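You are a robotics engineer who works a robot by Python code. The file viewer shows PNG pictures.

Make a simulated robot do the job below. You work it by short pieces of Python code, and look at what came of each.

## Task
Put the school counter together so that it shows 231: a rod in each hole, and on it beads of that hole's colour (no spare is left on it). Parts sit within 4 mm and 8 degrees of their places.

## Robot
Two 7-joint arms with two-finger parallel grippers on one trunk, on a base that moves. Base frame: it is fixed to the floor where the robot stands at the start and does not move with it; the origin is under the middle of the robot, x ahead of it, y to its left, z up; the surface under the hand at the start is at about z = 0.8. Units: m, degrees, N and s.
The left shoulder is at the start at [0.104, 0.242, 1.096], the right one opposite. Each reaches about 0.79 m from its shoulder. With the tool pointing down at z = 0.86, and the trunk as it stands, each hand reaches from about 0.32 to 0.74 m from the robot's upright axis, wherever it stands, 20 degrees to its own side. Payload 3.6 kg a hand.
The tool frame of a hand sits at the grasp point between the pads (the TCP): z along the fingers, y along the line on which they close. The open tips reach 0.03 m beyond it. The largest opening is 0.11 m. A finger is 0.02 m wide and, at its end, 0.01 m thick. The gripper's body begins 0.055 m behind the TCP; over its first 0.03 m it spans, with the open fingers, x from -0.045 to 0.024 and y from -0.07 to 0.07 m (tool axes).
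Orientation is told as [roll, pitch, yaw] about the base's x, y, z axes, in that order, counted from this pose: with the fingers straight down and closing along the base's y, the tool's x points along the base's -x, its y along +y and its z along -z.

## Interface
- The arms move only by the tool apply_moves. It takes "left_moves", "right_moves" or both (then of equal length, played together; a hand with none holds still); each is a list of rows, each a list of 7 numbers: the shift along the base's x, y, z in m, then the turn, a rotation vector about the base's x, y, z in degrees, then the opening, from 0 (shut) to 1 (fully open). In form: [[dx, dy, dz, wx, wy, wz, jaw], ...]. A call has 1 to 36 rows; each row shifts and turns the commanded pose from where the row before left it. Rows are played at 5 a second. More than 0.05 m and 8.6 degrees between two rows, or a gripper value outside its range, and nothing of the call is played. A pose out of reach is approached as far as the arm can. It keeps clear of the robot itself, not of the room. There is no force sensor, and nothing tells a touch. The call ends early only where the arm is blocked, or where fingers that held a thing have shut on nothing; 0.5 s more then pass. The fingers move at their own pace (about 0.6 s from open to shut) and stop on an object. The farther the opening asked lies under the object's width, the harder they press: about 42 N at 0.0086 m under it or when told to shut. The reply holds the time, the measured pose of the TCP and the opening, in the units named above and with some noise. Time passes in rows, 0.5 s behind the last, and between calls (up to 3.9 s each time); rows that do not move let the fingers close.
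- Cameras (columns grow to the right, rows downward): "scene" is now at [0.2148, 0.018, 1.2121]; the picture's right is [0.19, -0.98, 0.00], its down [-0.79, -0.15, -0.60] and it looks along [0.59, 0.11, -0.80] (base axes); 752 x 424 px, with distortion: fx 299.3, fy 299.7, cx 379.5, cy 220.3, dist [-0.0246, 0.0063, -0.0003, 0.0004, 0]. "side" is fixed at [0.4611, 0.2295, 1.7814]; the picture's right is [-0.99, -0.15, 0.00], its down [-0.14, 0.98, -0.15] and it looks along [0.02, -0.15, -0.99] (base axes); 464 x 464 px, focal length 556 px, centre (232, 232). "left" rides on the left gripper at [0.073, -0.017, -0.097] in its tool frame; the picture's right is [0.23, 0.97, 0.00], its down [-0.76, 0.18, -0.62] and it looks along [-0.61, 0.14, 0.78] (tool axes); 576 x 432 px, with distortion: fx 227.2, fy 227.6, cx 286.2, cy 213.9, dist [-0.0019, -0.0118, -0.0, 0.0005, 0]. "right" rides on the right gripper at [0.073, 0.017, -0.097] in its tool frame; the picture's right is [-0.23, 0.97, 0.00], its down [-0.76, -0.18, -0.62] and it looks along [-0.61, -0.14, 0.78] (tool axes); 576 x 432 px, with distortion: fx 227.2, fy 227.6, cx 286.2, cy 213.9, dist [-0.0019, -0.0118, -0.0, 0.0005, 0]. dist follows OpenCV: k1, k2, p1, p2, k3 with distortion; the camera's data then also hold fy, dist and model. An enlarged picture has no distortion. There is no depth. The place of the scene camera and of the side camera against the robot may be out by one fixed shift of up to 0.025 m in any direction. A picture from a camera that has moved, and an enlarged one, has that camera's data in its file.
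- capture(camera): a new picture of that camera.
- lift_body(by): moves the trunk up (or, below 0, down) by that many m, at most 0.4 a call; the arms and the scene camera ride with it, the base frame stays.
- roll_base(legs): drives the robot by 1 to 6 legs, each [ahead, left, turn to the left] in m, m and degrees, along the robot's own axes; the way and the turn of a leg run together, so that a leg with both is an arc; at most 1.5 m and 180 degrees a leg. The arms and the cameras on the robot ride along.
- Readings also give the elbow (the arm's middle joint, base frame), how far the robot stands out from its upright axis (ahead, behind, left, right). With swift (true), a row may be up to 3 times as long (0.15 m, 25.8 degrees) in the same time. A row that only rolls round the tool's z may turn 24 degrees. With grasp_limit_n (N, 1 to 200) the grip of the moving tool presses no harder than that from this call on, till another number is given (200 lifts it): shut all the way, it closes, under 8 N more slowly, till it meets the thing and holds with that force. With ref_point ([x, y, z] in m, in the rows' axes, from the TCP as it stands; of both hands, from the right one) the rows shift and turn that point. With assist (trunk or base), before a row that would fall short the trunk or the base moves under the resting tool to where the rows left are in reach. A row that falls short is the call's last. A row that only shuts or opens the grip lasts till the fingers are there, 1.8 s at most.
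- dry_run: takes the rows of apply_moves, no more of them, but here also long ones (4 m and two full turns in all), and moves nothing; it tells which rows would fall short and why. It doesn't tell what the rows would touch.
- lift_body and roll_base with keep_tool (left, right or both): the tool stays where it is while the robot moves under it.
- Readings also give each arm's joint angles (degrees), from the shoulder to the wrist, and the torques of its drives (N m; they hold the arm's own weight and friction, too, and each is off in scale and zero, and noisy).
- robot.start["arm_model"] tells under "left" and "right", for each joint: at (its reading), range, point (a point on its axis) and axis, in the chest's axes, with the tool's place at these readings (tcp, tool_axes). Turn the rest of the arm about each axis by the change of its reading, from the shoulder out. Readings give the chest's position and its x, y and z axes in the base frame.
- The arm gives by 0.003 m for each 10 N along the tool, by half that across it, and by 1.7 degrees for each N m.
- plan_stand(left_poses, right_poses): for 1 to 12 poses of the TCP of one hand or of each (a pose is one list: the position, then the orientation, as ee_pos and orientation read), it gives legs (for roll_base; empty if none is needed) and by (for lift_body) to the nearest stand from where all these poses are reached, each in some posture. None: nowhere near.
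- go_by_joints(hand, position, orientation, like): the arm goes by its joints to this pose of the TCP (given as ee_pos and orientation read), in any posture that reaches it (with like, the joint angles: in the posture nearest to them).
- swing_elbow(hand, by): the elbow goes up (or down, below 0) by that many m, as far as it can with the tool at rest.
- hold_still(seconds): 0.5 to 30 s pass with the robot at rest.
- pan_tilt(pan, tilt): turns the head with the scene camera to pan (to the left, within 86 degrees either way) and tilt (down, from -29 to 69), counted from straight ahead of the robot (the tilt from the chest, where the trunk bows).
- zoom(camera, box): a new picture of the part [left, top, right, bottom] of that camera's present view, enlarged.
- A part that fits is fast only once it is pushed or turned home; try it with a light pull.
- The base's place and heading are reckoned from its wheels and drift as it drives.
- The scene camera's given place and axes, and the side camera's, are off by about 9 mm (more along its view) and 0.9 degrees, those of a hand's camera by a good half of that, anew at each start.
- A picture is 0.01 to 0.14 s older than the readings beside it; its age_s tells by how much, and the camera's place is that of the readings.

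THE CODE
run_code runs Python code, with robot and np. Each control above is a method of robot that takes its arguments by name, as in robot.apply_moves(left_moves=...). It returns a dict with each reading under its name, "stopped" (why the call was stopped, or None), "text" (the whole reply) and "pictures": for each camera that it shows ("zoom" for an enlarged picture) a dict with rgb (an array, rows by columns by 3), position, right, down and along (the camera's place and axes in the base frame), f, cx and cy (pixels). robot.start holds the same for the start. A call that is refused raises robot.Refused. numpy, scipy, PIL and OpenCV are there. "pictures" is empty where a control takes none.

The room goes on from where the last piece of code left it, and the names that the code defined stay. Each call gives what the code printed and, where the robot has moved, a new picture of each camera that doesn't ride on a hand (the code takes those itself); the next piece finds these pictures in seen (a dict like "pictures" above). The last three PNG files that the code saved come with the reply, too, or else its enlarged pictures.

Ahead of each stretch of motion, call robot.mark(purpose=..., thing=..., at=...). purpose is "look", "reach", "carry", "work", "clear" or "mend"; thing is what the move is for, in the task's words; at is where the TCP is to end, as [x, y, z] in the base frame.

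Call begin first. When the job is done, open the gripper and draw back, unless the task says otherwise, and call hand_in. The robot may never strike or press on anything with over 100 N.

Request:
begin()

```text
The code runs in /workdir/runs/start0.
time: 0.0
left_ee_pos: [0.3677, 0.2568, 1.0634]
left_orientation: [0.0, 0.0, 0.1]
left_grip_width: 0.11
left_joint angles: [135.2, 63.8, -90.7, 130.1, 163.9, -127.0, 114.3]
left_joint torques: [8.03, -2.64, 5.7, -2.91, 0.0, 0.0, -0.04]
left_elbow: [0.2416, 0.5105, 1.1812]
right_ee_pos: [0.4064, -0.0617, 1.0912]
right_orientation: [0.1, 0.1, -0.1]
right_grip_width: 0.11
right_joint angles: [136.8, 24.7, -91.6, 108.5, -94.3, 112.5, -132.7]
right_joint torques: [11.23, 0.44, 5.63, -3.18, -0.08, 0.06, 0.06]
right_elbow: [0.3516, -0.3448, 1.2551]
trunk travel left (down, up): [-0.213, 0.55]
robot x, y, heading: [-0.001, -0.0016, -0.0]
stands out: [0.466, 0.27, 0.571, 0.401]
chest position: [0.0849, -0.0005, 1.0988]
chest axes: [[0.9716, 0.0, -0.2365], [0.0, 1.0, -0.0001], [0.2365, 0.0001, 0.9716]]
head pan, tilt: [10.7, 53.4]
at 0 s; pictures: scene, side
```

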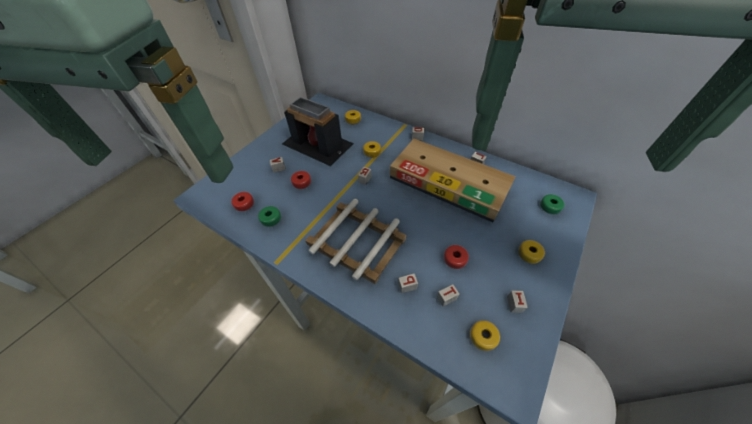

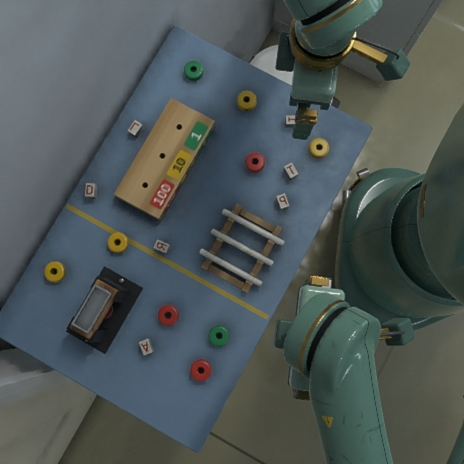

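```python
import pprint
from PIL import Image
print({k:v for k,v in robot.start.items() if k not in('pictures',)})
for k,p in robot.start['pictures'].items():
    print(k,{a:b for a,b in p.items() if a!='rgb'})
def save(p,name,s=1):
    im=Image.fromarray(np.asarray(p['rgb']).astype(np.uint8))
    if s!=1: im=im.resize((int(im.width*s),int(im.height*s)),Image.LANCZOS)
    im.save(name)
z1=robot.zoom(camera='side',box=[100,80,300,300])
p=z1['pictures']['zoom'];print({a:b for a,b in p.items() if a!='rgb'},p['rgb'].shape); save(p,'a.png')
z2=robot.zoom(camera='scene',box=[290,120,540,300])
p=z2['pictures']['zoom'];print({a:b for a,b in p.items() if a!='rgb'},p['rgb'].shape); save(p,'b.png')
```

```text
{'stopped': None, 'text': 'time: 0.0\nleft_ee_pos: [0.3677, 0.2568, 1.0634]\nleft_orientation: [0.0, 0.0, 0.1]\nleft_grip_width: 0.11\nleft_joint angles: [135.2, 63.8, -90.7, 130.1, 163.9, -127.0, 114.3]\nleft_joint torques: [8.03, -2.64, 5.7, -2.91, 0.0, 0.0, -0.04]\nleft_elbow: [0.2416, 0.5105, 1.1812]\nright_ee_pos: [0.4064, -0.0617, 1.0912]\nright_orientation: [0.1, 0.1, -0.1]\nright_grip_width: 0.11\nright_joint angles: [136.8, 24.7, -91.6, 108.5, -94.3, 112.5, -132.7]\nright_joint torques: [11.23, 0.44, 5.63, -3.18, -0.08, 0.06, 0.06]\nright_elbow: [0.3516, -0.3448, 1.2551]\ntrunk travel left (down, up): [-0.213, 0.55]\nrobot x, y, heading: [-0.001, -0.0016, -0.0]\nstands out: [0.466, 0.27, 0.571, 0.401]\nchest position: [0.0849, -0.0005, 1.0988]\nchest axes: [[0.9716, 0.0, -0.2365], [0.0, 1.0, -0.0001], [0.2365, 0.0001, 0.9716]]\nhead pan, tilt: [10.7, 53.4]', 'time': 0.0, 'left_ee_pos': [0.3677, 0.2568, 1.0634], 'left_orientation': [0.0, 0.0, 0.1], 'left_grip_width': 0.11, 'left_joint angles': [135.2, 63.8, -90.7, 130.1, 163.9, -127.0, 114.3], 'left_joint torques': [8.03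, -2.64, 5.7, -2.91, 0.0, 0.0, -0.04], 'left_elbow': [0.2416, 0.5105, 1.1812], 'right_ee_pos': [0.4064, -0.0617, 1.0912], 'right_orientation': [0.1, 0.1, -0.1], 'right_grip_width': 0.11, 'right_joint angles': [136.8, 24.7, -91.6, 108.5, -94.3, 112.5, -132.7], 'right_joint torques': [11.23, 0.44, 5.63, -3.18, -0.08, 0.06, 0.06], 'right_elbow': [0.3516, -0.3448, 1.2551], 'trunk travel left (down, up)': [-0.213, 0.55], 'robot x, y, heading': [-0.001, -0.0016, -0.0], 'stands out': [0.466, 0.27, 0.571, 0.401], 'chest position': [0.0849, -0.0005, 1.0988], 'chest axes': [[0.9716, 0.0, -0.2365], [0.0, 1.0, -0.0001], [0.2365, 0.0001, 0.9716]], 'head pan, tilt': [10.7, 53.4], 'arm_model': {'left': {'at': [135.2, 63.8, -90.75, 130.09, 163.86, -126.98, 114.35], 'range': [[-66.0, 170.0], [-23.0, 147.0], [-147.0, 147.0], [2.0, 144.0], [-164.0, 164.0], [-164.0, 164.0], [-172.0, 172.0]], 'point': [[0.0193, 0.1736, 0.0002], [0.0193, 0.2416, 0.0002], [0.0484, 0.3256, 0.0295], [0.135, 0.5087, 0.1163], [0.1807, 0.436, 0.1608], [0.2376, 0.2567, 0.2153], [0.2506, 0.2567, 0.1618]], 'axis': [[0.0, -1.0, -0.0001], [-0.71, -0.0001, 0.7042], [-0.3109, -0.8972, -0.3136], [0.7017, 0.0059, -0.7125], [-0.2902, 0.9156, -0.2783], [-0.8854, 0.3563, 0.2984], [-0.2372, 0.0007, 0.9715]], 'slides': [False, False, False, False, False, False, False], 'tcp': [0.2826, 0.2566, 0.0307], 'tool_axes': [[-0.9715, -0.0013, -0.2372], [-0.0011, 1.0, -0.001], [0.2372, -0.0007, -0.9715]]}, 'right': {'at': [136.81, 24.66, -91.57, 108.54, -94.31, 112.48, -132.74], 'range': [[-66.0, 170.0], [-23.0, 147.0], [-147.0, 147.0], [2.0, 144.0], [-164.0, 164.0], [-164.0, 164.0], [-172.0, 172.0]], 'point': [[0.0193, -0.1738, 0.0001], [0.0193, -0.2418, 0.0001], [0.0775, -0.2809, 0.0622], [0.2222, -0.3455, 0.2153], [0.2506, -0.257, 0.2418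], [0.2686, -0.0623, 0.2535], [0.2816, -0.0623, 0.2001]], 'axis': [[0.0, -1.0, -0.0001], [0.7295, 0.0001, -0.684], [0.6217, -0.4172, 0.6629], [-0.7214, 0.0248, 0.6921], [0.0917, 0.994, 0.06], [-0.5, 0.5877, -0.6361], [0.236, 0.0001, -0.9717]], 'slides': [False, False, False, False, False, False, False], 'tcp': [0.3134, -0.0623, 0.0689], 'tool_axes': [[-0.9717, -0.0001, -0.2361], [-0.0001, 1.0, 0.0], [0.236, 0.0001, -0.9717]]}}}
scene {'position': array([0.2148, 0.018 , 1.2121]), 'right': array([ 0.1858, -0.9826,  0.    ]), 'down': array([-0.7889, -0.1492, -0.5962]), 'along': array([ 0.5858,  0.1108, -0.8028]), 'f': 299.3, 'cx': 379.5, 'cy': 220.3, 'fy': 299.7, 'dist': array([-0.0246,  0.0063, -0.0003,  0.0004,  0.    ]), 'model': 'radial', 'age_s': 0.017}
right {'position': array([ 0.3346, -0.0449,  1.1887]), 'right': array([0.2279, 0.9737, 0.0013]), 'down': array([ 0.7616, -0.1791,  0.6228]), 'along': array([ 0.6066, -0.1409, -0.7824]), 'f': 227.2, 'cx': 286.2, 'cy': 213.9, 'fy': 227.6, 'dist': array([-0.0019, -0.0118, -0.    ,  0.0005,  0.    ]), 'model': 'radial', 'age_s': 0.028}
left {'position': array([0.2938, 0.2403, 1.161 ]), 'right': array([-2.279e-01,  9.737e-01, -7.000e-04]), 'down': array([0.761 , 0.1786, 0.6236]), 'along': array([ 0.6073,  0.1415, -0.7818]), 'f': 227.2, 'cx': 286.2, 'cy': 213.9, 'fy': 227.6, 'dist': array([-0.0019, -0.0118, -0.    ,  0.0005,  0.    ]), 'model': 'radial', 'age_s': 0.028}
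side {'position': array([0.4611, 0.2295, 1.7814]), 'right': array([-0.9894, -0.1453,  0.    ]), 'down': array([-0.1436,  0.9781, -0.1504]), 'along': array([ 0.0219, -0.1488, -0.9886]), 'f': 556.0, 'cx': 232.0, 'cy': 232.0, 'age_s': 0.109}
{'position': array([0.4611, 0.2295, 1.7814]), 'right': array([-0.9894, -0.1453,  0.    ]), 'down': array([-0.1436,  0.9781, -0.1504]), 'along': array([ 0.0219, -0.1488, -0.9886]), 'f': 1172.7, 'cx': 299.5, 'cy': 320.6, 'age_s': 0.109} (464, 464, 3)
{'position': array([0.2148, 0.018 , 1.2121]), 'right': array([ 0.1858, -0.9826,  0.    ]), 'down': array([-0.7889, -0.1492, -0.5962]), 'along': array([ 0.5858,  0.1108, -0.8028]), 'f': 694.9, 'cx': 292.5, 'cy': 234.3, 'age_s': 0.017} (421, 752, 3)
at 0 s; pictures: a.png, b.png
```

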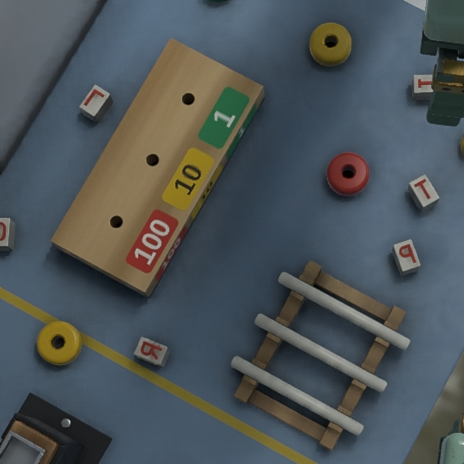

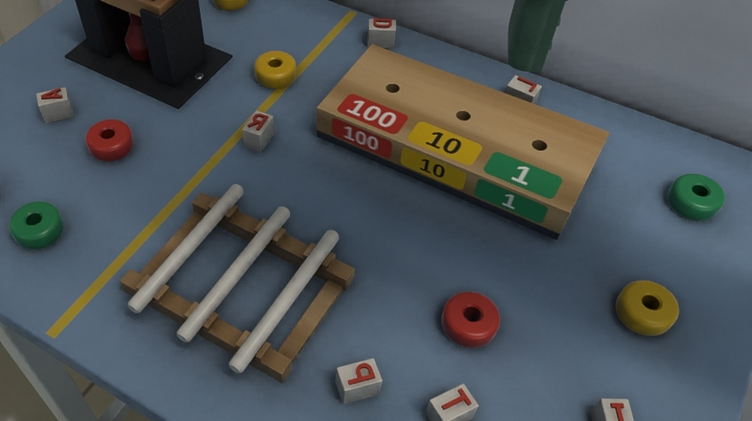

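```python
Z={}
def zoom(name,cam,box,s=1):
    p=robot.zoom(camera=cam,box=box)['pictures']['zoom']; Z[name]=p; save(p,name+'.png',s); return p
def cap(name,cam,s=1):
    r=robot.capture(camera=cam); p=r['pictures'][cam]; Z[name]=p; save(p,name+'.png',s); return p
zoom('side_rods','side',[190,195,295,300],2)
zoom('scene_rods','scene',[295,190,420,290],1.5)
zoom('side_base','side',[105,95,230,220],2)
```

```text
at 0 s; pictures: side_rods.png, scene_rods.png, side_base.png
```

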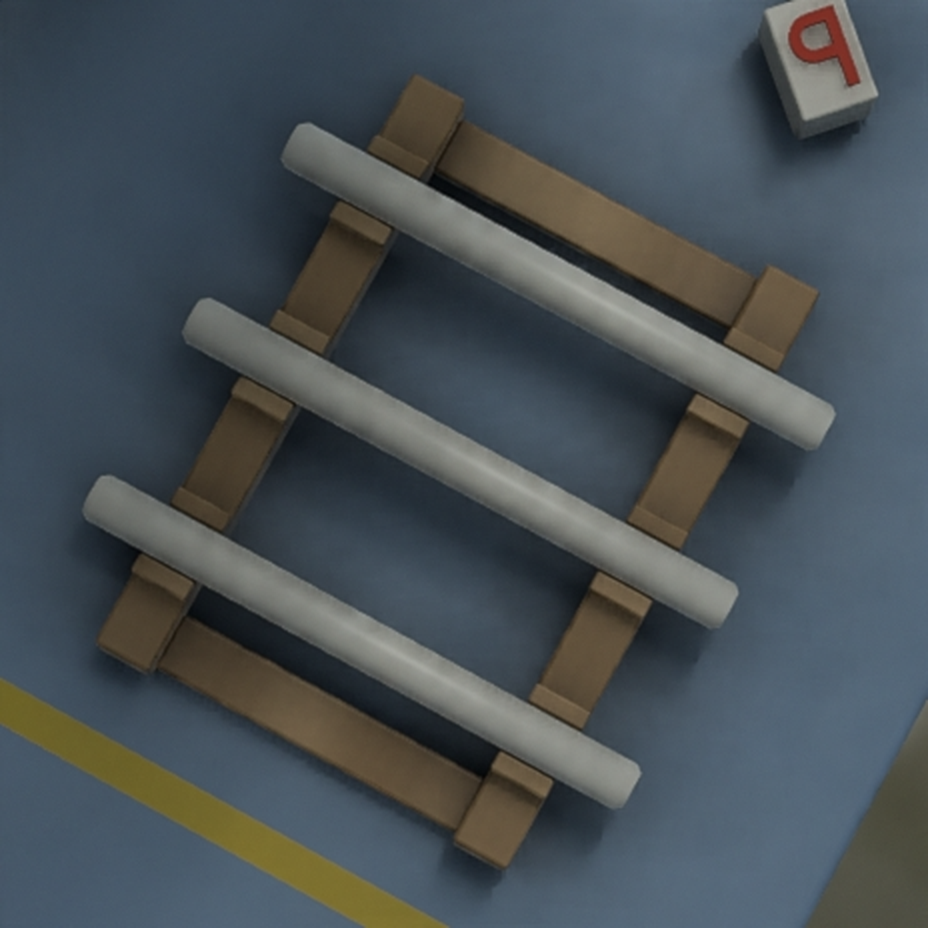

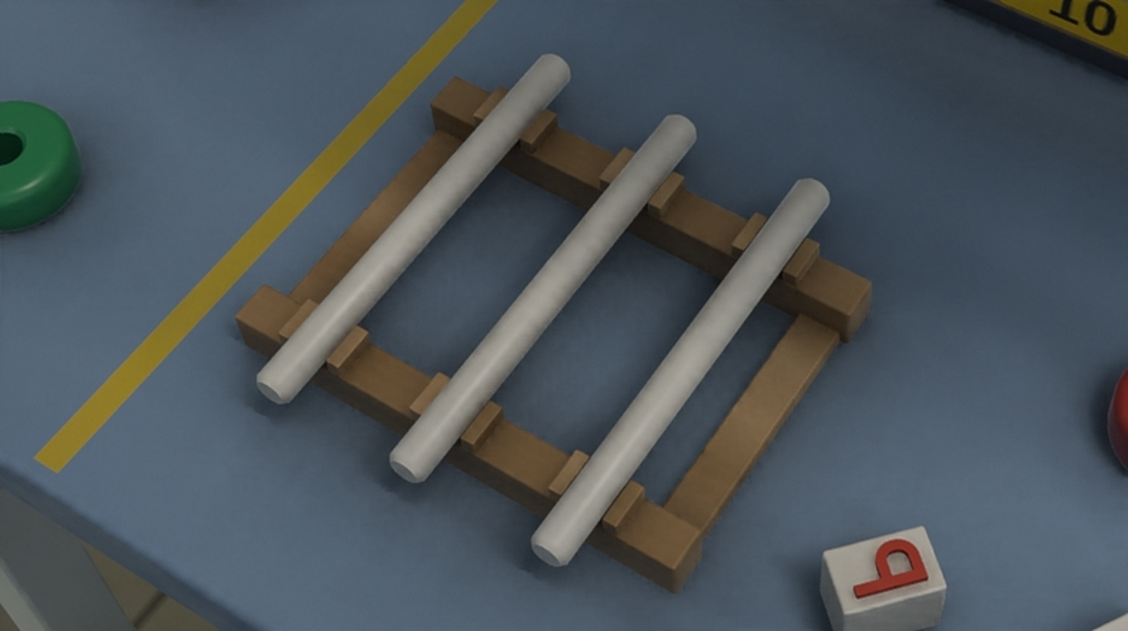

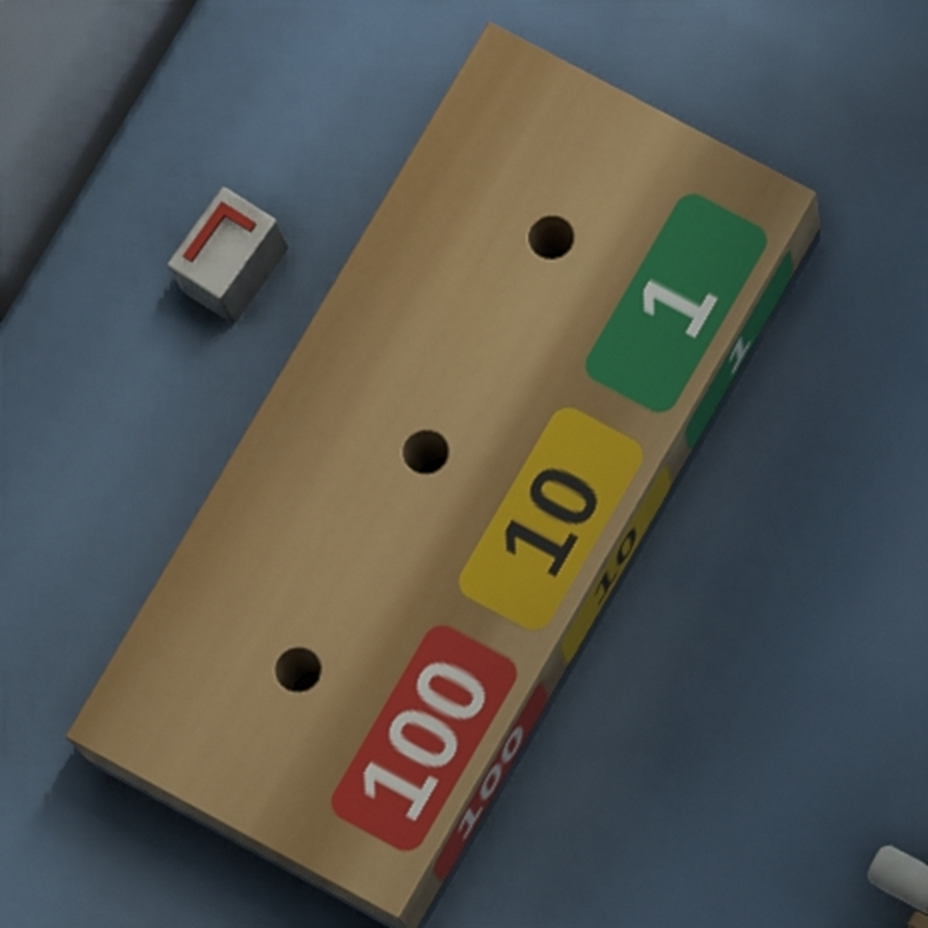

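```python
cap('L0','left',2);cap('R0','right',2)
zoom('scene_base','scene',[380,130,525,225],1.5)
```

```text
at 0 s; pictures: L0.png, R0.png, scene_base.png
```

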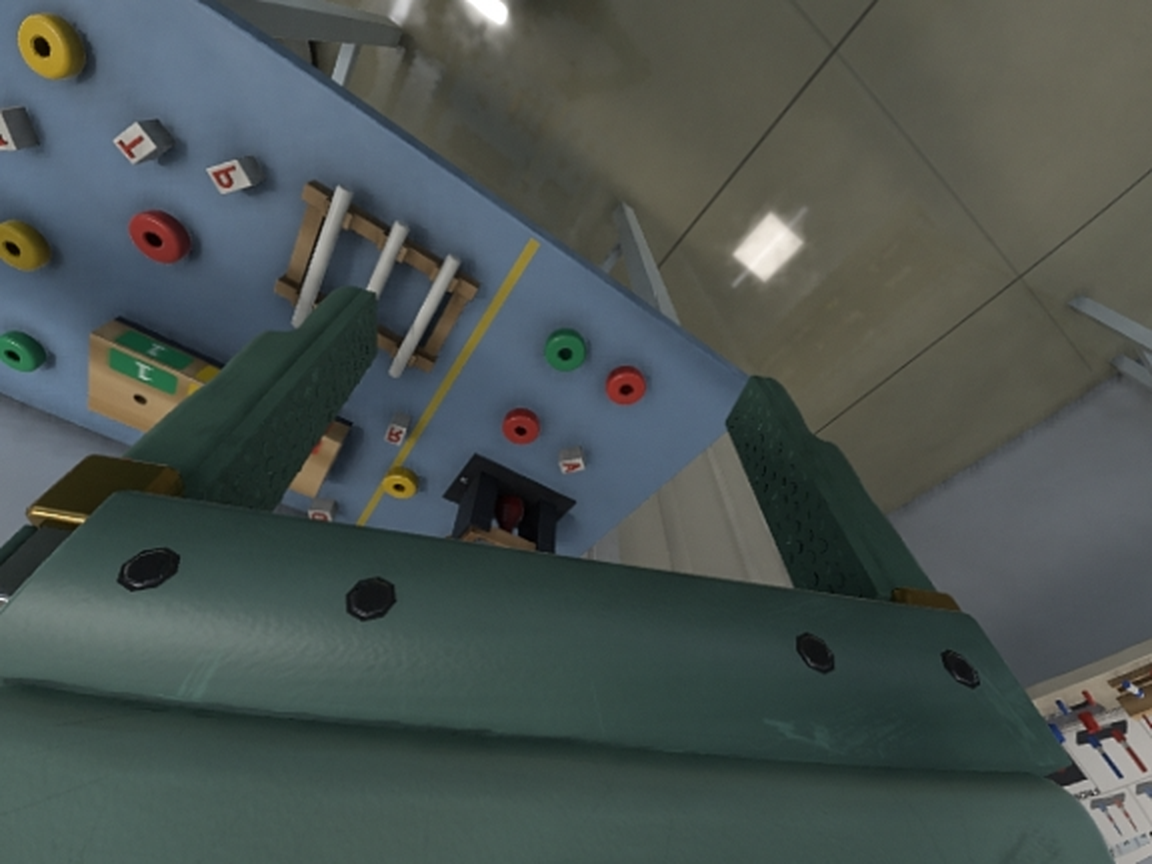

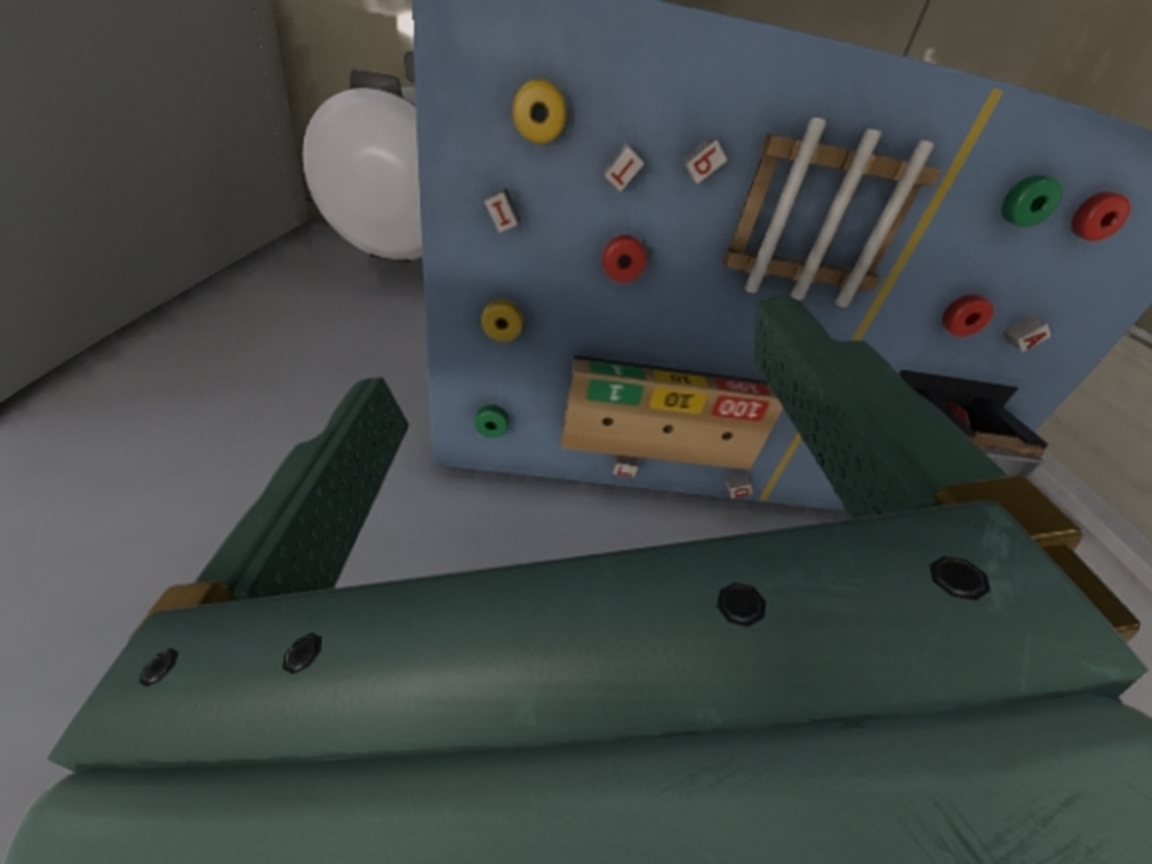

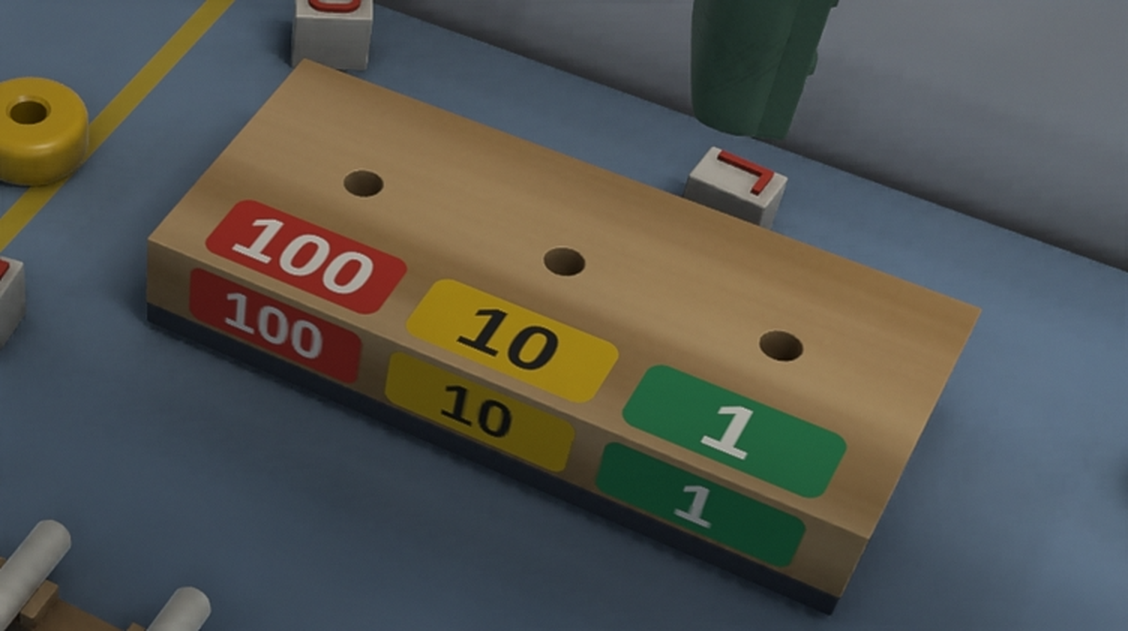

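```python
import cv2
from scipy.spatial.transform import Rotation as Rot
from scipy.optimize import least_squares
np.set_printoptions(precision=4,suppress=True,linewidth=160)
Z['scene0']=robot.start['pictures']['scene'];Z['side0']=robot.start['pictures']['side']
def KD(p):
    K=np.array([[p['f'],0,p['cx']],[0,p.get('fy',p['f']),p['cy']],[0,0,1.]])
    return K,np.array(p.get('dist',np.zeros(5)),float)
def CR(p): return np.array([p['right'],p['down'],p['along']]).T
def norm_uv(p,uv):
    K,D=KD(p)
    return cv2.undistortPoints(np.array(uv,float).reshape(-1,1,2),K,D).reshape(-1,2)
def ray(p,uv):
    n=norm_uv(p,uv)[0]
    d=CR(p)@np.array([n[0],n[1],1]);return np.array(p['position']),d/np.linalg.norm(d)
def onz(p,uv,z):
    o,d=ray(p,uv);return o+d*(z-o[2])/d[2]
def proj(p,X):
    X=np.atleast_2d(X);c=(X-p['position'])@CR(p);K,D=KD(p)
    return cv2.projectPoints(c.reshape(-1,1,3),np.zeros(3),np.zeros(3),K,D)[0].reshape(-1,2)
def tri(obs):
    A=np.zeros((3,3));b=np.zeros(3);rs=[]
    for p,uv in obs:
        o,d=ray(p,uv);M=np.eye(3)-np.outer(d,d);A+=M;b+=M@o;rs.append((o,M))
    X=np.linalg.solve(A,b);return X,[round(1000*np.linalg.norm(M@(X-o)),1) for o,M in rs]
def u(x,y,s): return ((x+.5)/s-.5,(y+.5)/s-.5)
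F={
'h100':[('side_base',u(298,669,2)),('scene_base',u(363,183,1.5)),('R0',u(726.5,436,2))],
'h10':[('side_base',u(425,451,2)),('scene_base',u(564,261,1.5)),('R0',u(667.5,429,2))],
'h1':[('side_base',u(551,237,2)),('scene_base',u(781,346,1.5)),('R0',u(607,421.5,2)),('L0',u(139,398,2))],
'cFR':[('side_base',u(816,191,2)),('scene_base',u(868,538,1.5)),('R0',u(573,372,2))],
'cBR':[('side_base',u(491,23,2)),('scene_base',u(981,311,1.5)),('R0',u(562,447,2)),('L0',u(88,408,2))],
'cBL':[('side_base',u(67,739,2)),('scene_base',u(304,59,1.5)),('R0',u(750,470,2))],
'cFL':[('side_base',u(400,917,2)),('scene_base',u(148,238,1.5))],
'r1a':[('side_rods',u(292,141,2)),('scene_rods',u(815,191,1.5)),('R0',u(752,291,2))],
'r1b':[('side_rods',u(826,430,2)),('scene_rods',u(548,552,1.5)),('R0',u(818,122,2)),('L0',u(345,190,2))],
'r2a':[('side_rods',u(192,316,2)),('scene_rods',u(683,127,1.5))],
'r2b':[('side_rods',u(729,610,2)),('scene_rods',u(406,468,1.5)),('R0',u(873,133,2)),('L0',u(401,227,2))],
'r3a':[('side_rods',u(93,494,2)),('scene_rods',u(556,66,1.5)),('R0',u(842,305,2)),('L0',u(394,375,2))],
'r3b':[('side_rods',u(631,790,2)),('scene_rods',u(273,391,1.5)),('R0',u(927,144,2)),('L0',u(454,259,2))],
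'Y1':[('side0',(319,147)),('scene0',(486,333)),('R0',u(538,112,2)),('L0',u(42,46,2))],
'Y2':[('side0',(246,99)),('scene0',(534,250)),('R0',u(501,324,2)),('L0',u(12,246,2))],
'G1':[('side0',(193,69)),('scene0',(554,202)),('R0',u(490,426,2)),('L0',u(12,353,2))],
'R1':[('side0',(255,161)),('scene0',(457,254)),('R0',u(624,261,2)),('L0',u(153,238,2))],
'G2':[('side0',(219,336)),('scene0',(268,213)),('R0',u(1039,203,2)),('L0',u(565,353,2))],
'R2':[('side0',(201,370)),('scene0',(241,199)),('R0',u(1108,218,2)),('L0',u(626,389,2))],
'R3':[('side0',(168,315)),('scene0',(300,177)),('R0',u(972,319,2)),('L0',u(520,431,2))],
'Y3':[('side0',(117,242)),('scene0',(372,147)),('L0',u(398,486,2))],
'Y4':[('side0',(54,271)),('scene0',(352,114))],
}
P={}
for k,o in F.items():
    X,r=tri([(Z[n],uv) for n,uv in o]);P[k]=X;print(k,X,r)
```

```text
h100 [0.6402 0.0282 0.8468] [np.float64(2.1), np.float64(10.3), np.float64(8.7)]
h10 [ 0.6194 -0.0271  0.8465] [np.float64(2.0), np.float64(10.4), np.float64(9.2)]
h1 [ 0.6015 -0.0832  0.8391] [np.float64(1.2), np.float64(11.0), np.float64(10.0), np.float64(4.1)]
cFR [ 0.5381 -0.102   0.8456] [np.float64(2.3), np.float64(9.9), np.float64(9.8)]
cBR [ 0.6242 -0.1343  0.8387] [np.float64(0.9), np.float64(11.7), np.float64(10.5), np.float64(3.6)]
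cBL [0.691  0.0511 0.8466] [np.float64(2.8), np.float64(11.0), np.float64(8.6)]
cFL [0.6119 0.078  0.836 ] [np.float64(4.3), np.float64(4.3)]
r1a [0.5004 0.0526 0.8368] [np.float64(2.4), np.float64(11.1), np.float64(10.0)]
r1b [0.3936 0.098  0.8254] [np.float64(5.7), np.float64(11.0), np.float64(11.1), np.float64(7.7)]
r2a [0.5193 0.0845 0.8195] [np.float64(3.4), np.float64(3.4)]
r2b [0.4081 0.1352 0.8263] [np.float64(5.3), np.float64(11.2), np.float64(10.3), np.float64(7.7)]
r3a [0.5331 0.1298 0.8265] [np.float64(3.9), np.float64(11.6), np.float64(9.5), np.float64(7.2)]
r3b [0.4222 0.1726 0.8265] [np.float64(5.2), np.float64(11.6), np.float64(10.3), np.float64(8.3)]
Y1 [ 0.3496 -0.0848  0.8185] [np.float64(5.7), np.float64(10.6), np.float64(12.4), np.float64(6.0)]
Y2 [ 0.4915 -0.1596  0.8157] [np.float64(2.8), np.float64(11.8), np.float64(12.5), np.float64(4.4)]
G1 [ 0.5965 -0.2049  0.8173] [np.float64(0.8), np.float64(11.2), np.float64(10.3), np.float64(3.9)]
R1 [ 0.4601 -0.0435  0.82  ] [np.float64(4.2), np.float64(10.8), np.float64(11.4), np.float64(5.8)]
G2 [0.4809 0.2681 0.8243] [np.float64(4.2), np.float64(11.2), np.float64(8.5), np.float64(8.7)]
R2 [0.5025 0.3277 0.8246] [np.float64(4.1), np.float64(11.7), np.float64(8.4), np.float64(9.1)]
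R3 [0.5721 0.2451 0.8234] [np.float64(3.5), np.float64(11.7), np.float64(8.4), np.float64(7.9)]
Y3 [0.6843 0.1296 0.8119] [np.float64(4.2), np.float64(7.1), np.float64(6.4)]
Y4 [0.7805 0.1925 0.8166] [np.float64(4.9), np.float64(4.9)]
at 0 s; pictures: none, as the robot has not moved
```

```python
def zoom_at(name,cam,X,ref,fac=6,sv=False):
    uv=proj(ref,X)[0];H,W=ref['rgb'].shape[:2];w,h=W/fac,H/fac
    l=int(round(np.clip(uv[0]-w/2,0,W-w)));t=int(round(np.clip(uv[1]-h/2,0,H-h)))
    r=robot.zoom(camera=cam,box=[l,t,min(W,int(round(l+w))),min(H,int(round(t+h)))]);p=r['pictures']['zoom'];p['cam']=cam;Z[name]=p
    if sv: save(p,name+'.png',sv)
    return p
def crop(p,c,half,out):
    s=out/(2*half);M=np.array([[s,0,out/2-s*c[0]],[0,s,out/2-s*c[1]]])
    return cv2.warpAffine(np.ascontiguousarray(p['rgb']).astype(np.uint8),M,(out,out),flags=cv2.INTER_CUBIC)
beads=['Y1','Y2','Y3','Y4','R1','R2','R3','G1','G2']
rows=[]
for cam,ref in [('side','side0'),('scene','scene0'),('right','R0'),('left','L0')]:
    row=[]
    for b in beads:
        ob=dict(F[b])
        if ref not in ob: row.append(np.zeros((200,200,3),np.uint8));continue
        o,d=ray(Z[ref],ob[ref]);dist=np.linalg.norm(P[b]-o);X=o+d*dist
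        p=zoom_at(f'{b}_{cam}0',cam,X,Z[ref]);c=proj(p,X)[0];p['c0']=c
        depth=(X-o)@p['along']
        row.append(crop(p,c,0.03*p['f']/depth,200))
    rows.append(np.hstack(row))
Image.fromarray(np.vstack(rows)).save('beads.png')
r=robot.zoom(camera='side',box=[0,0,100,100]);print(r.keys())
```

```text
dict_keys(['stopped', 'text', '4.64 times; it has an f, cx and cy of its own', 'pictures'])
at 0 s; pictures: beads.png
```

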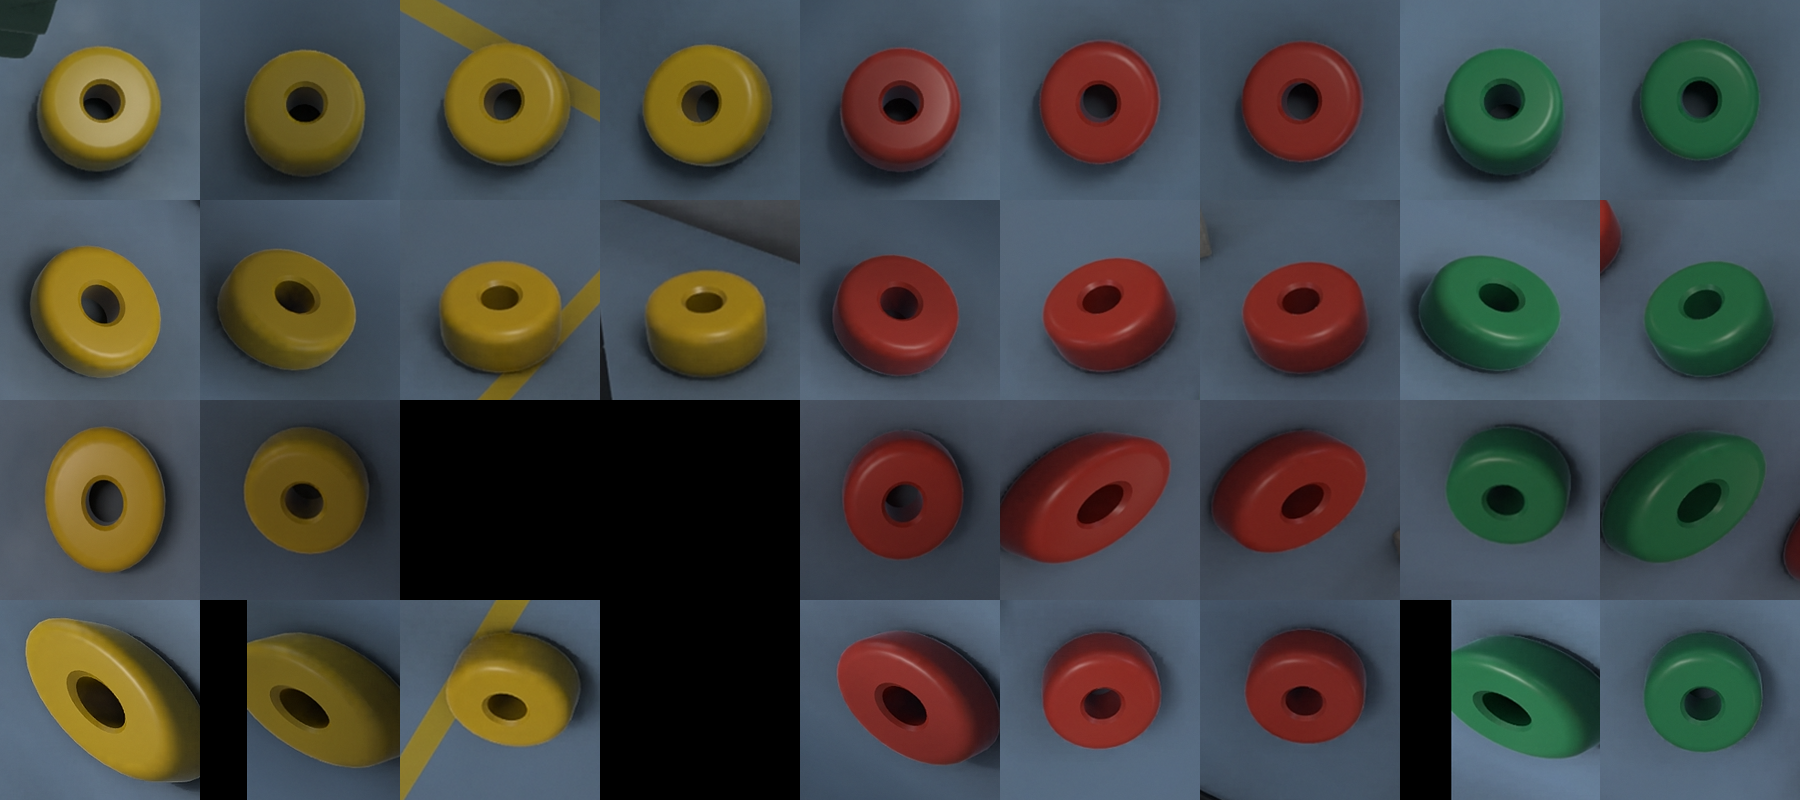

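```python
from scipy import ndimage as ni
def rect(p,X,half=0.012,res=0.0001,e1=(1,0,0),e2=(0,1,0)):
    n=int(round(half/res));g=np.arange(-n,n+1)*res
    A,B=np.meshgrid(g,g)  # col->e1,row->e2
    W=X+A[...,None]*np.array(e1)+B[...,None]*np.array(e2)
    uv=proj(p,W.reshape(-1,3)).reshape(A.shape+(2,)).astype(np.float32)
    return cv2.remap(np.ascontiguousarray(p['rgb']).astype(np.uint8),uv[...,0],uv[...,1],cv2.INTER_CUBIC),n
def fitcirc(p,X,rr=(0.0048,0.0060),search=0.004,res=0.0001,sig=2.0):
    im,n=rect(p,X,rr[1]+search+0.002,res)
    g=ni.gaussian_filter(np.sqrt(im.astype(float).max(2)+5),sig)
    gy,gx=np.gradient(g);th=np.linspace(0,2*np.pi,90,endpoint=False);c,s=np.cos(th),np.sin(th)
    def sc(x,y,r):
        xx=n+x[...,None]+r[...,None]*c;yy=n+y[...,None]+r[...,None]*s
        v=ni.map_coordinates(gx,[yy,xx],order=1)*c+ni.map_coordinates(gy,[yy,xx],order=1)*s
        return (np.sign(v)*np.sqrt(np.abs(v)+1e-9)).mean(-1)
    m=search/res
    a,b,r=np.meshgrid(np.arange(-m,m+1,2),np.arange(-m,m+1,2),np.arange(rr[0]/res,rr[1]/res+.1,2))
    S=sc(a,b,r);i=np.argmax(S);x,y,r0=a.flat[i],b.flat[i],r.flat[i]
    d=np.arange(-2,2.1,.25);a,b,r=np.meshgrid(x+d,y+d,r0+d);S=sc(a,b,r);i=np.argmax(S);x,y,r0=a.flat[i],b.flat[i],r.flat[i]
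    v=im.copy()
    for t in th[::3]: cv2.circle(v,(int(round(n+x+r0*np.cos(t))),int(round(n+y+r0*np.sin(t)))),1,(0,255,255),-1)
    return X+np.array([x,y,0])*res,r0*res,S.max(),cv2.resize(v,(150,150),interpolation=cv2.INTER_AREA)
OBS=[] # (feature, picture name, uv, sigma px)
rows=[]
holes=['h100','h10','h1']
for cam,ref in [('side','side0'),('scene','scene0'),('right','R0'),('left','L0')]:
    row=[]
    for b in beads+holes:
        ob=dict(F[b]);key=ref if ref in ob else (cam+'_base' if cam+'_base' in ob else None)
        if key is None: row.append(np.zeros((150,150,3),np.uint8));continue
        X=onz(Z[key],ob[key],0.84 if b in holes else 0.817)
        nm=f'{b}_{cam}0'
        p=Z[nm] if nm in Z else zoom_at(nm,cam,X,Z[ref])
        C,r,s,v=fitcirc(p,X);row.append(v)
        OBS.append((b,nm,proj(p,C)[0],0.7));print(nm,C,round(r*1000,2),round(s,2))
    rows.append(np.hstack(row))
Image.fromarray(np.vstack(rows)).save('beads.png')
```

```text
Y1_side0 [ 0.3498 -0.0908  0.817 ] 5.57 0.83
Y2_side0 [ 0.4913 -0.1607  0.817 ] 5.52 0.79
Y3_side0 [0.6784 0.1313 0.817 ] 5.55 0.78
Y4_side0 [0.7782 0.198  0.817 ] 5.55 0.77
R1_side0 [ 0.4601 -0.0479  0.817 ] 5.52 0.7
R2_side0 [0.5005 0.3263 0.817 ] 5.52 0.71
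R3_side0 [0.5703 0.243  0.817 ] 5.52 0.69
G1_side0 [ 0.5967 -0.2046  0.817 ] 5.55 0.66
G2_side0 [0.4786 0.2648 0.817 ] 5.48 0.69
h100_side0 [0.643  0.0283 0.84  ] 5.38 0.89
h10_side0 [ 0.6221 -0.0279  0.84  ] 5.35 0.92
h1_side0 [ 0.6013 -0.0841  0.84  ] 5.35 0.91
Y1_scene0 [ 0.3496 -0.0962  0.817 ] 5.7 0.83
Y2_scene0 [ 0.4923 -0.1702  0.817 ] 5.68 0.74
Y3_scene0 [0.6816 0.1219 0.817 ] 5.57 0.67
Y4_scene0 [0.7819 0.1868 0.817 ] 5.45 0.6
R1_scene0 [ 0.4614 -0.0547  0.817 ] 5.65 0.67
R2_scene0 [0.5041 0.3186 0.817 ] 5.55 0.66
R3_scene0 [0.5734 0.2351 0.817 ] 5.55 0.64
G1_scene0 [ 0.5993 -0.2174  0.817 ] 5.68 0.72
G2_scene0 [0.4819 0.2583 0.817 ] 5.57 0.65
h100_scene0 [0.6424 0.0185 0.84  ] 5.38 0.68
h10_scene0 [ 0.6215 -0.0376  0.84  ] 5.42 0.73
h1_scene0 [ 0.6006 -0.0941  0.84  ] 5.45 0.76
Y1_right0 [ 0.3532 -0.0718  0.817 ] 5.65 0.81
Y2_right0 [ 0.4942 -0.146   0.817 ] 5.62 0.71
R1_right0 [ 0.4652 -0.0313  0.817 ] 5.62 0.62
R2_right0 [0.5148 0.3464 0.817 ] 5.68 0.68
R3_right0 [0.584 0.261 0.817] 5.7 0.66
G1_right0 [ 0.6003 -0.1937  0.817 ] 5.68 0.64
G2_right0 [0.4911 0.2844 0.817 ] 5.7 0.67
h100_right0 [0.6503 0.0398 0.84  ] 5.48 0.69
h10_right0 [ 0.6277 -0.0165  0.84  ] 5.45 0.74
h1_right0 [ 0.6053 -0.0728  0.84  ] 5.42 0.75
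Y1_left0 [ 0.3466 -0.0795  0.817 ] 5.7 0.97
Y2_left0 [ 0.4886 -0.1536  0.817 ] 5.65 0.79
Y3_left0 [0.684  0.1389 0.817 ] 5.62 0.77
R1_left0 [ 0.4591 -0.0384  0.817 ] 5.7 0.8
R2_left0 [0.5068 0.34   0.817 ] 5.72 0.67
R3_left0 [0.576  0.2544 0.817 ] 5.7 0.68
G1_left0 [ 0.5949 -0.2009  0.817 ] 5.55 0.76
G2_left0 [0.4836 0.2782 0.817 ] 5.7 0.65
h1_left0 [ 0.5986 -0.076   0.84  ] 5.48 0.84
at 0 s; pictures: beads.png
```

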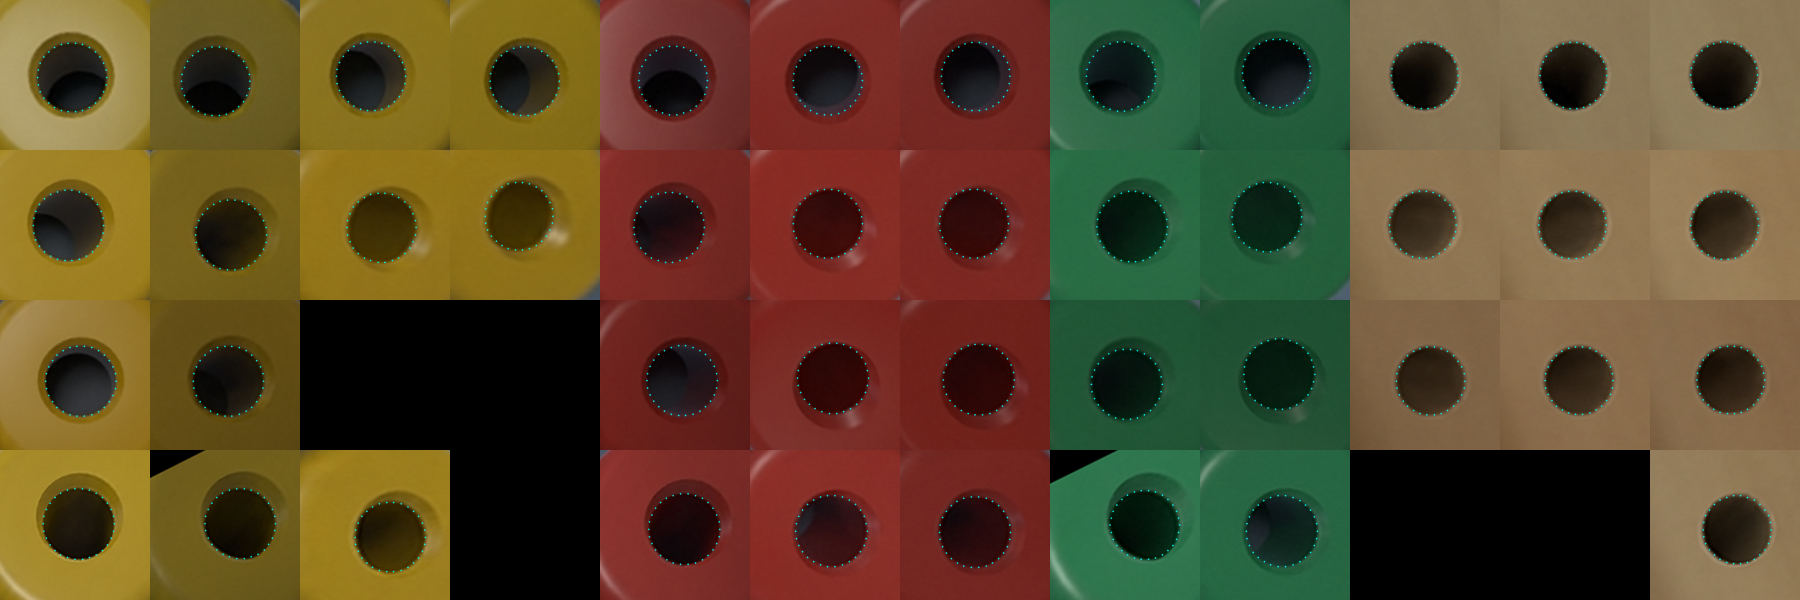

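```python
for n in ['R0','Y1_right0','Y2_right0','R1_right0','h1_right0','L0','Y1_left0','h1_left0','Y1_scene0','h1_scene0']:
    print(n,Z[n]['position'],Z[n]['along'],Z[n]['right'],Z[n]['f'],Z[n]['cx'],Z[n]['cy'])
r=robot.capture(camera='right');print(r['text'])
for n,c in [('side_base','side'),('side_rods','side'),('side0','side'),('scene0','scene'),('scene_base','scene'),('scene_rods','scene'),('R0','right'),('L0','left')]: Z[n]['cam']=c
CAMS=['side','scene','right','left'];CAL={c:np.zeros(6) for c in CAMS}
def cor(p,cal=None):
    e=(cal or CAL)[p['cam']];R=CR(p);U,_,Vt=np.linalg.svd(R);R=U@Vt
    q=dict(p);q['position']=np.array(p['position'])+R@e[:3];R2=R@Rot.from_rotvec(e[3:]).as_matrix()
    q['right'],q['down'],q['along']=R2.T;return q
def bundle(OBS,verbose=True):
    global CAL
    names=sorted({o[0] for o in OBS})
    x0=np.concatenate([CAL[c] for c in CAMS]+[P[n] for n in names])
    def un(x): return {c:x[6*i:6*i+6] for i,c in enumerate(CAMS)},{n:x[24+3*i:27+3*i] for i,n in enumerate(names)}
    def res(x):
        cal,pt=un(x);r=[]
        for f,n,uv,s in OBS: r+=list((proj(cor(Z[n],cal),pt[f])[0]-uv)/s)
        for c in CAMS:
            st,sr=(0.010,np.radians(.6)) if c in('side','scene') else (0.0035,np.radians(.35))
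            r+=list(cal[c][:3]/st)+list(cal[c][3:]/sr)
        for grp in (beads,holes):
            z=np.array([pt[b][2] for b in grp if b in pt]);r+=list((z-z.mean())/0.0001)
        return np.array(r)
    s=least_squares(res,x0,x_scale=0.001,loss='soft_l1',f_scale=2);cal,pt=un(s.x);CAL.update(cal);P.update(pt)
    cov=np.linalg.inv(s.jac.T@s.jac);sd=np.sqrt(np.diag(cov))
    if verbose:
        for i,c in enumerate(CAMS): print(c,cal[c][:3]*1000,np.degrees(cal[c][3:]),'sd',sd[6*i:6*i+3]*1000)
        for i,n in enumerate(names): print(n,pt[n],sd[24+3*i:27+3*i]*1000)
        rr=s.fun[:2*len(OBS)].reshape(-1,2);print('rms',np.sqrt((rr**2).mean()),[(o[1],r.round(1)) for o,r in zip(OBS,rr) if np.abs(r).max()>2.5])
bundle(OBS)
for k in ['cFR','cBR','cBL','cFL','r1a','r1b','r2a','r2b','r3a','r3b']:
    X,r=tri([(cor(Z[n]),uv) for n,uv in F[k][:2]]);P[k]=X;print(k,X,r)
print(np.linalg.norm(P['h100']-P['h1']))
```

```text
R0 [ 0.3346 -0.0449  1.1887] [ 0.6066 -0.1409 -0.7824] [0.2279 0.9737 0.0013] 227.2 286.2 213.9
Y1_right0 [ 0.3346 -0.0449  1.1887] [ 0.6066 -0.1409 -0.7824] [0.2279 0.9737 0.0013] 1343.9 391.3 1156.1
Y2_right0 [ 0.3346 -0.0449  1.1887] [ 0.6066 -0.1409 -0.7824] [0.2279 0.9737 0.0013] 1359.9 505.2 528.1
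R1_right0 [ 0.3346 -0.0449  1.1887] [ 0.6066 -0.1409 -0.7824] [0.2279 0.9737 0.0013] 1359.9 133.2 719.6
h1_right0 [ 0.3346 -0.0449  1.1887] [ 0.6066 -0.1409 -0.7824] [0.2279 0.9737 0.0013] 1364.1 187.0 241.0
L0 [0.2938 0.2403 1.161 ] [ 0.6073  0.1415 -0.7818] [-0.2279  0.9737 -0.0007] 227.2 286.2 213.9
Y1_left0 [0.2938 0.2403 1.161 ] [ 0.6073  0.1415 -0.7818] [-0.2279  0.9737 -0.0007] 939.4 1377.3 1028.9
h1_left0 [0.2938 0.2403 1.161 ] [ 0.6073  0.1415 -0.7818] [-0.2279  0.9737 -0.0007] 1263.4 1522.3 303.1
Y1_scene0 [0.2148 0.018  1.2121] [ 0.5858  0.1108 -0.8028] [ 0.1858 -0.9826  0.    ] 1733.6 -244.1 -450.4
h1_scene0 [0.2148 0.018  1.2121] [ 0.5858  0.1108 -0.8028] [ 0.1858 -0.9826  0.    ] 1762.7 -252.2 434.1
taken
side [ 3.8527 14.4669 -1.2128] [ 0.1384 -0.3575  1.05  ] sd [4.1464 3.9254 7.3478]
scene [-14.1131  -2.1577   2.5318] [ 0.2692 -0.6274  0.547 ] sd [2.6735 2.7144 2.5798]
right [-2.1011 -0.2379 -1.5364] [ 0.475   0.0112 -0.348 ] sd [3.0541 2.5109 2.5343]
left [-1.6025  0.8616  1.8498] [-0.0114  0.1044 -0.0281] sd [2.989  2.4888 2.5435]
G1 [ 0.5914 -0.192   0.8227] [4.3199 4.5624 5.2842]
G2 [0.482  0.277  0.8227] [3.2687 3.3465 5.2822]
R1 [ 0.4583 -0.0333  0.8227] [3.0554 3.1002 5.2818]
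R2 [0.5048 0.3377 0.8227] [3.5063 3.8612 5.2836]
R3 [0.5728 0.2537 0.8227] [4.0236 3.2777 5.2835]
Y1 [ 0.3481 -0.0737  0.8227] [2.5964 3.3403 5.2823]
Y2 [ 0.4874 -0.146   0.8227] [3.3717 4.032  5.2837]
Y3 [0.6785 0.1407 0.8227] [5.0483 2.9631 5.283 ]
Y4 [0.7793 0.2053 0.8227] [6.1619 3.3727 5.2837]
h1 [ 0.5985 -0.0736  0.8415] [4.2618 3.5261 5.0825]
h10 [ 0.6203 -0.0177  0.8415] [4.4484 3.1905 5.083 ]
h100 [0.6421 0.0381 0.8415] [4.6527 2.9753 5.0833]
rms 0.14608524494240283 []
cFR [ 0.5376 -0.0925  0.8417] [np.float64(0.2), np.float64(0.2)]
cBR [ 0.6205 -0.1249  0.8412] [np.float64(0.1), np.float64(0.1)]
cBL [0.6933 0.0608 0.8414] [np.float64(0.4), np.float64(0.4)]
cFL [0.6097 0.0931 0.8422] [np.float64(0.1), np.float64(0.1)]
r1a [0.503  0.0632 0.8264] [np.float64(0.1), np.float64(0.1)]
r1b [0.3921 0.1069 0.8277] [np.float64(0.3), np.float64(0.3)]
r2a [0.5179 0.1004 0.8261] [np.float64(0.1), np.float64(0.1)]
r2b [0.4068 0.1442 0.8274] [np.float64(0.5), np.float64(0.5)]
r3a [0.5323 0.1379 0.8266] [np.float64(0.2), np.float64(0.2)]
r3b [0.4215 0.1812 0.8266] [np.float64(0.5), np.float64(0.5)]
0.11986392416475246
at 0 s; pictures: none, as the robot has not moved
```

```python
def zb(name,cam,box,s=0):
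    p=robot.zoom(camera=cam,box=box)['pictures']['zoom'];p['cam']=cam;Z[name]=p
    if s: save(p,name+'.png',s)
    return p
a=zb('fRp_r','right',[350,125,494,233]);b=zb('fRm_r','right',[90,170,234,278])
c=zb('fLm_l','left',[75,125,219,233]);d=zb('fLp_l','left',[335,170,479,278])
g=lambda p:np.clip(255*(p['rgb']/255.)**0.6,0,255).astype(np.uint8)
Image.fromarray(np.vstack([np.hstack([g(b),g(a)]),np.hstack([g(c),g(d)])])).save('f1.png')
a=zb('fRp_s','scene',[390,70,578,176]);b=zb('fRm_s','scene',[564,80,752,186])
c=zb('fLm_s','scene',[110,95,298,201]);d=zb('fLp_s','scene',[0,80,188,186])
Image.fromarray(np.vstack([np.hstack([g(a),g(b)]),np.hstack([g(d),g(c)])])).save('f2.png')
a=zb('yl_side','side',[220,270,298,348]);b=zb('yl_scene','scene',[230,225,356,296])
im=np.zeros((464,464+752,3),np.uint8);im[:,:464]=a['rgb'];im[:b['rgb'].shape[0],464:464+b['rgb'].shape[1]]=b['rgb'];Image.fromarray(im).save('f3.png')
```

```text
at 0 s; pictures: f1.png, f2.png, f3.png
```

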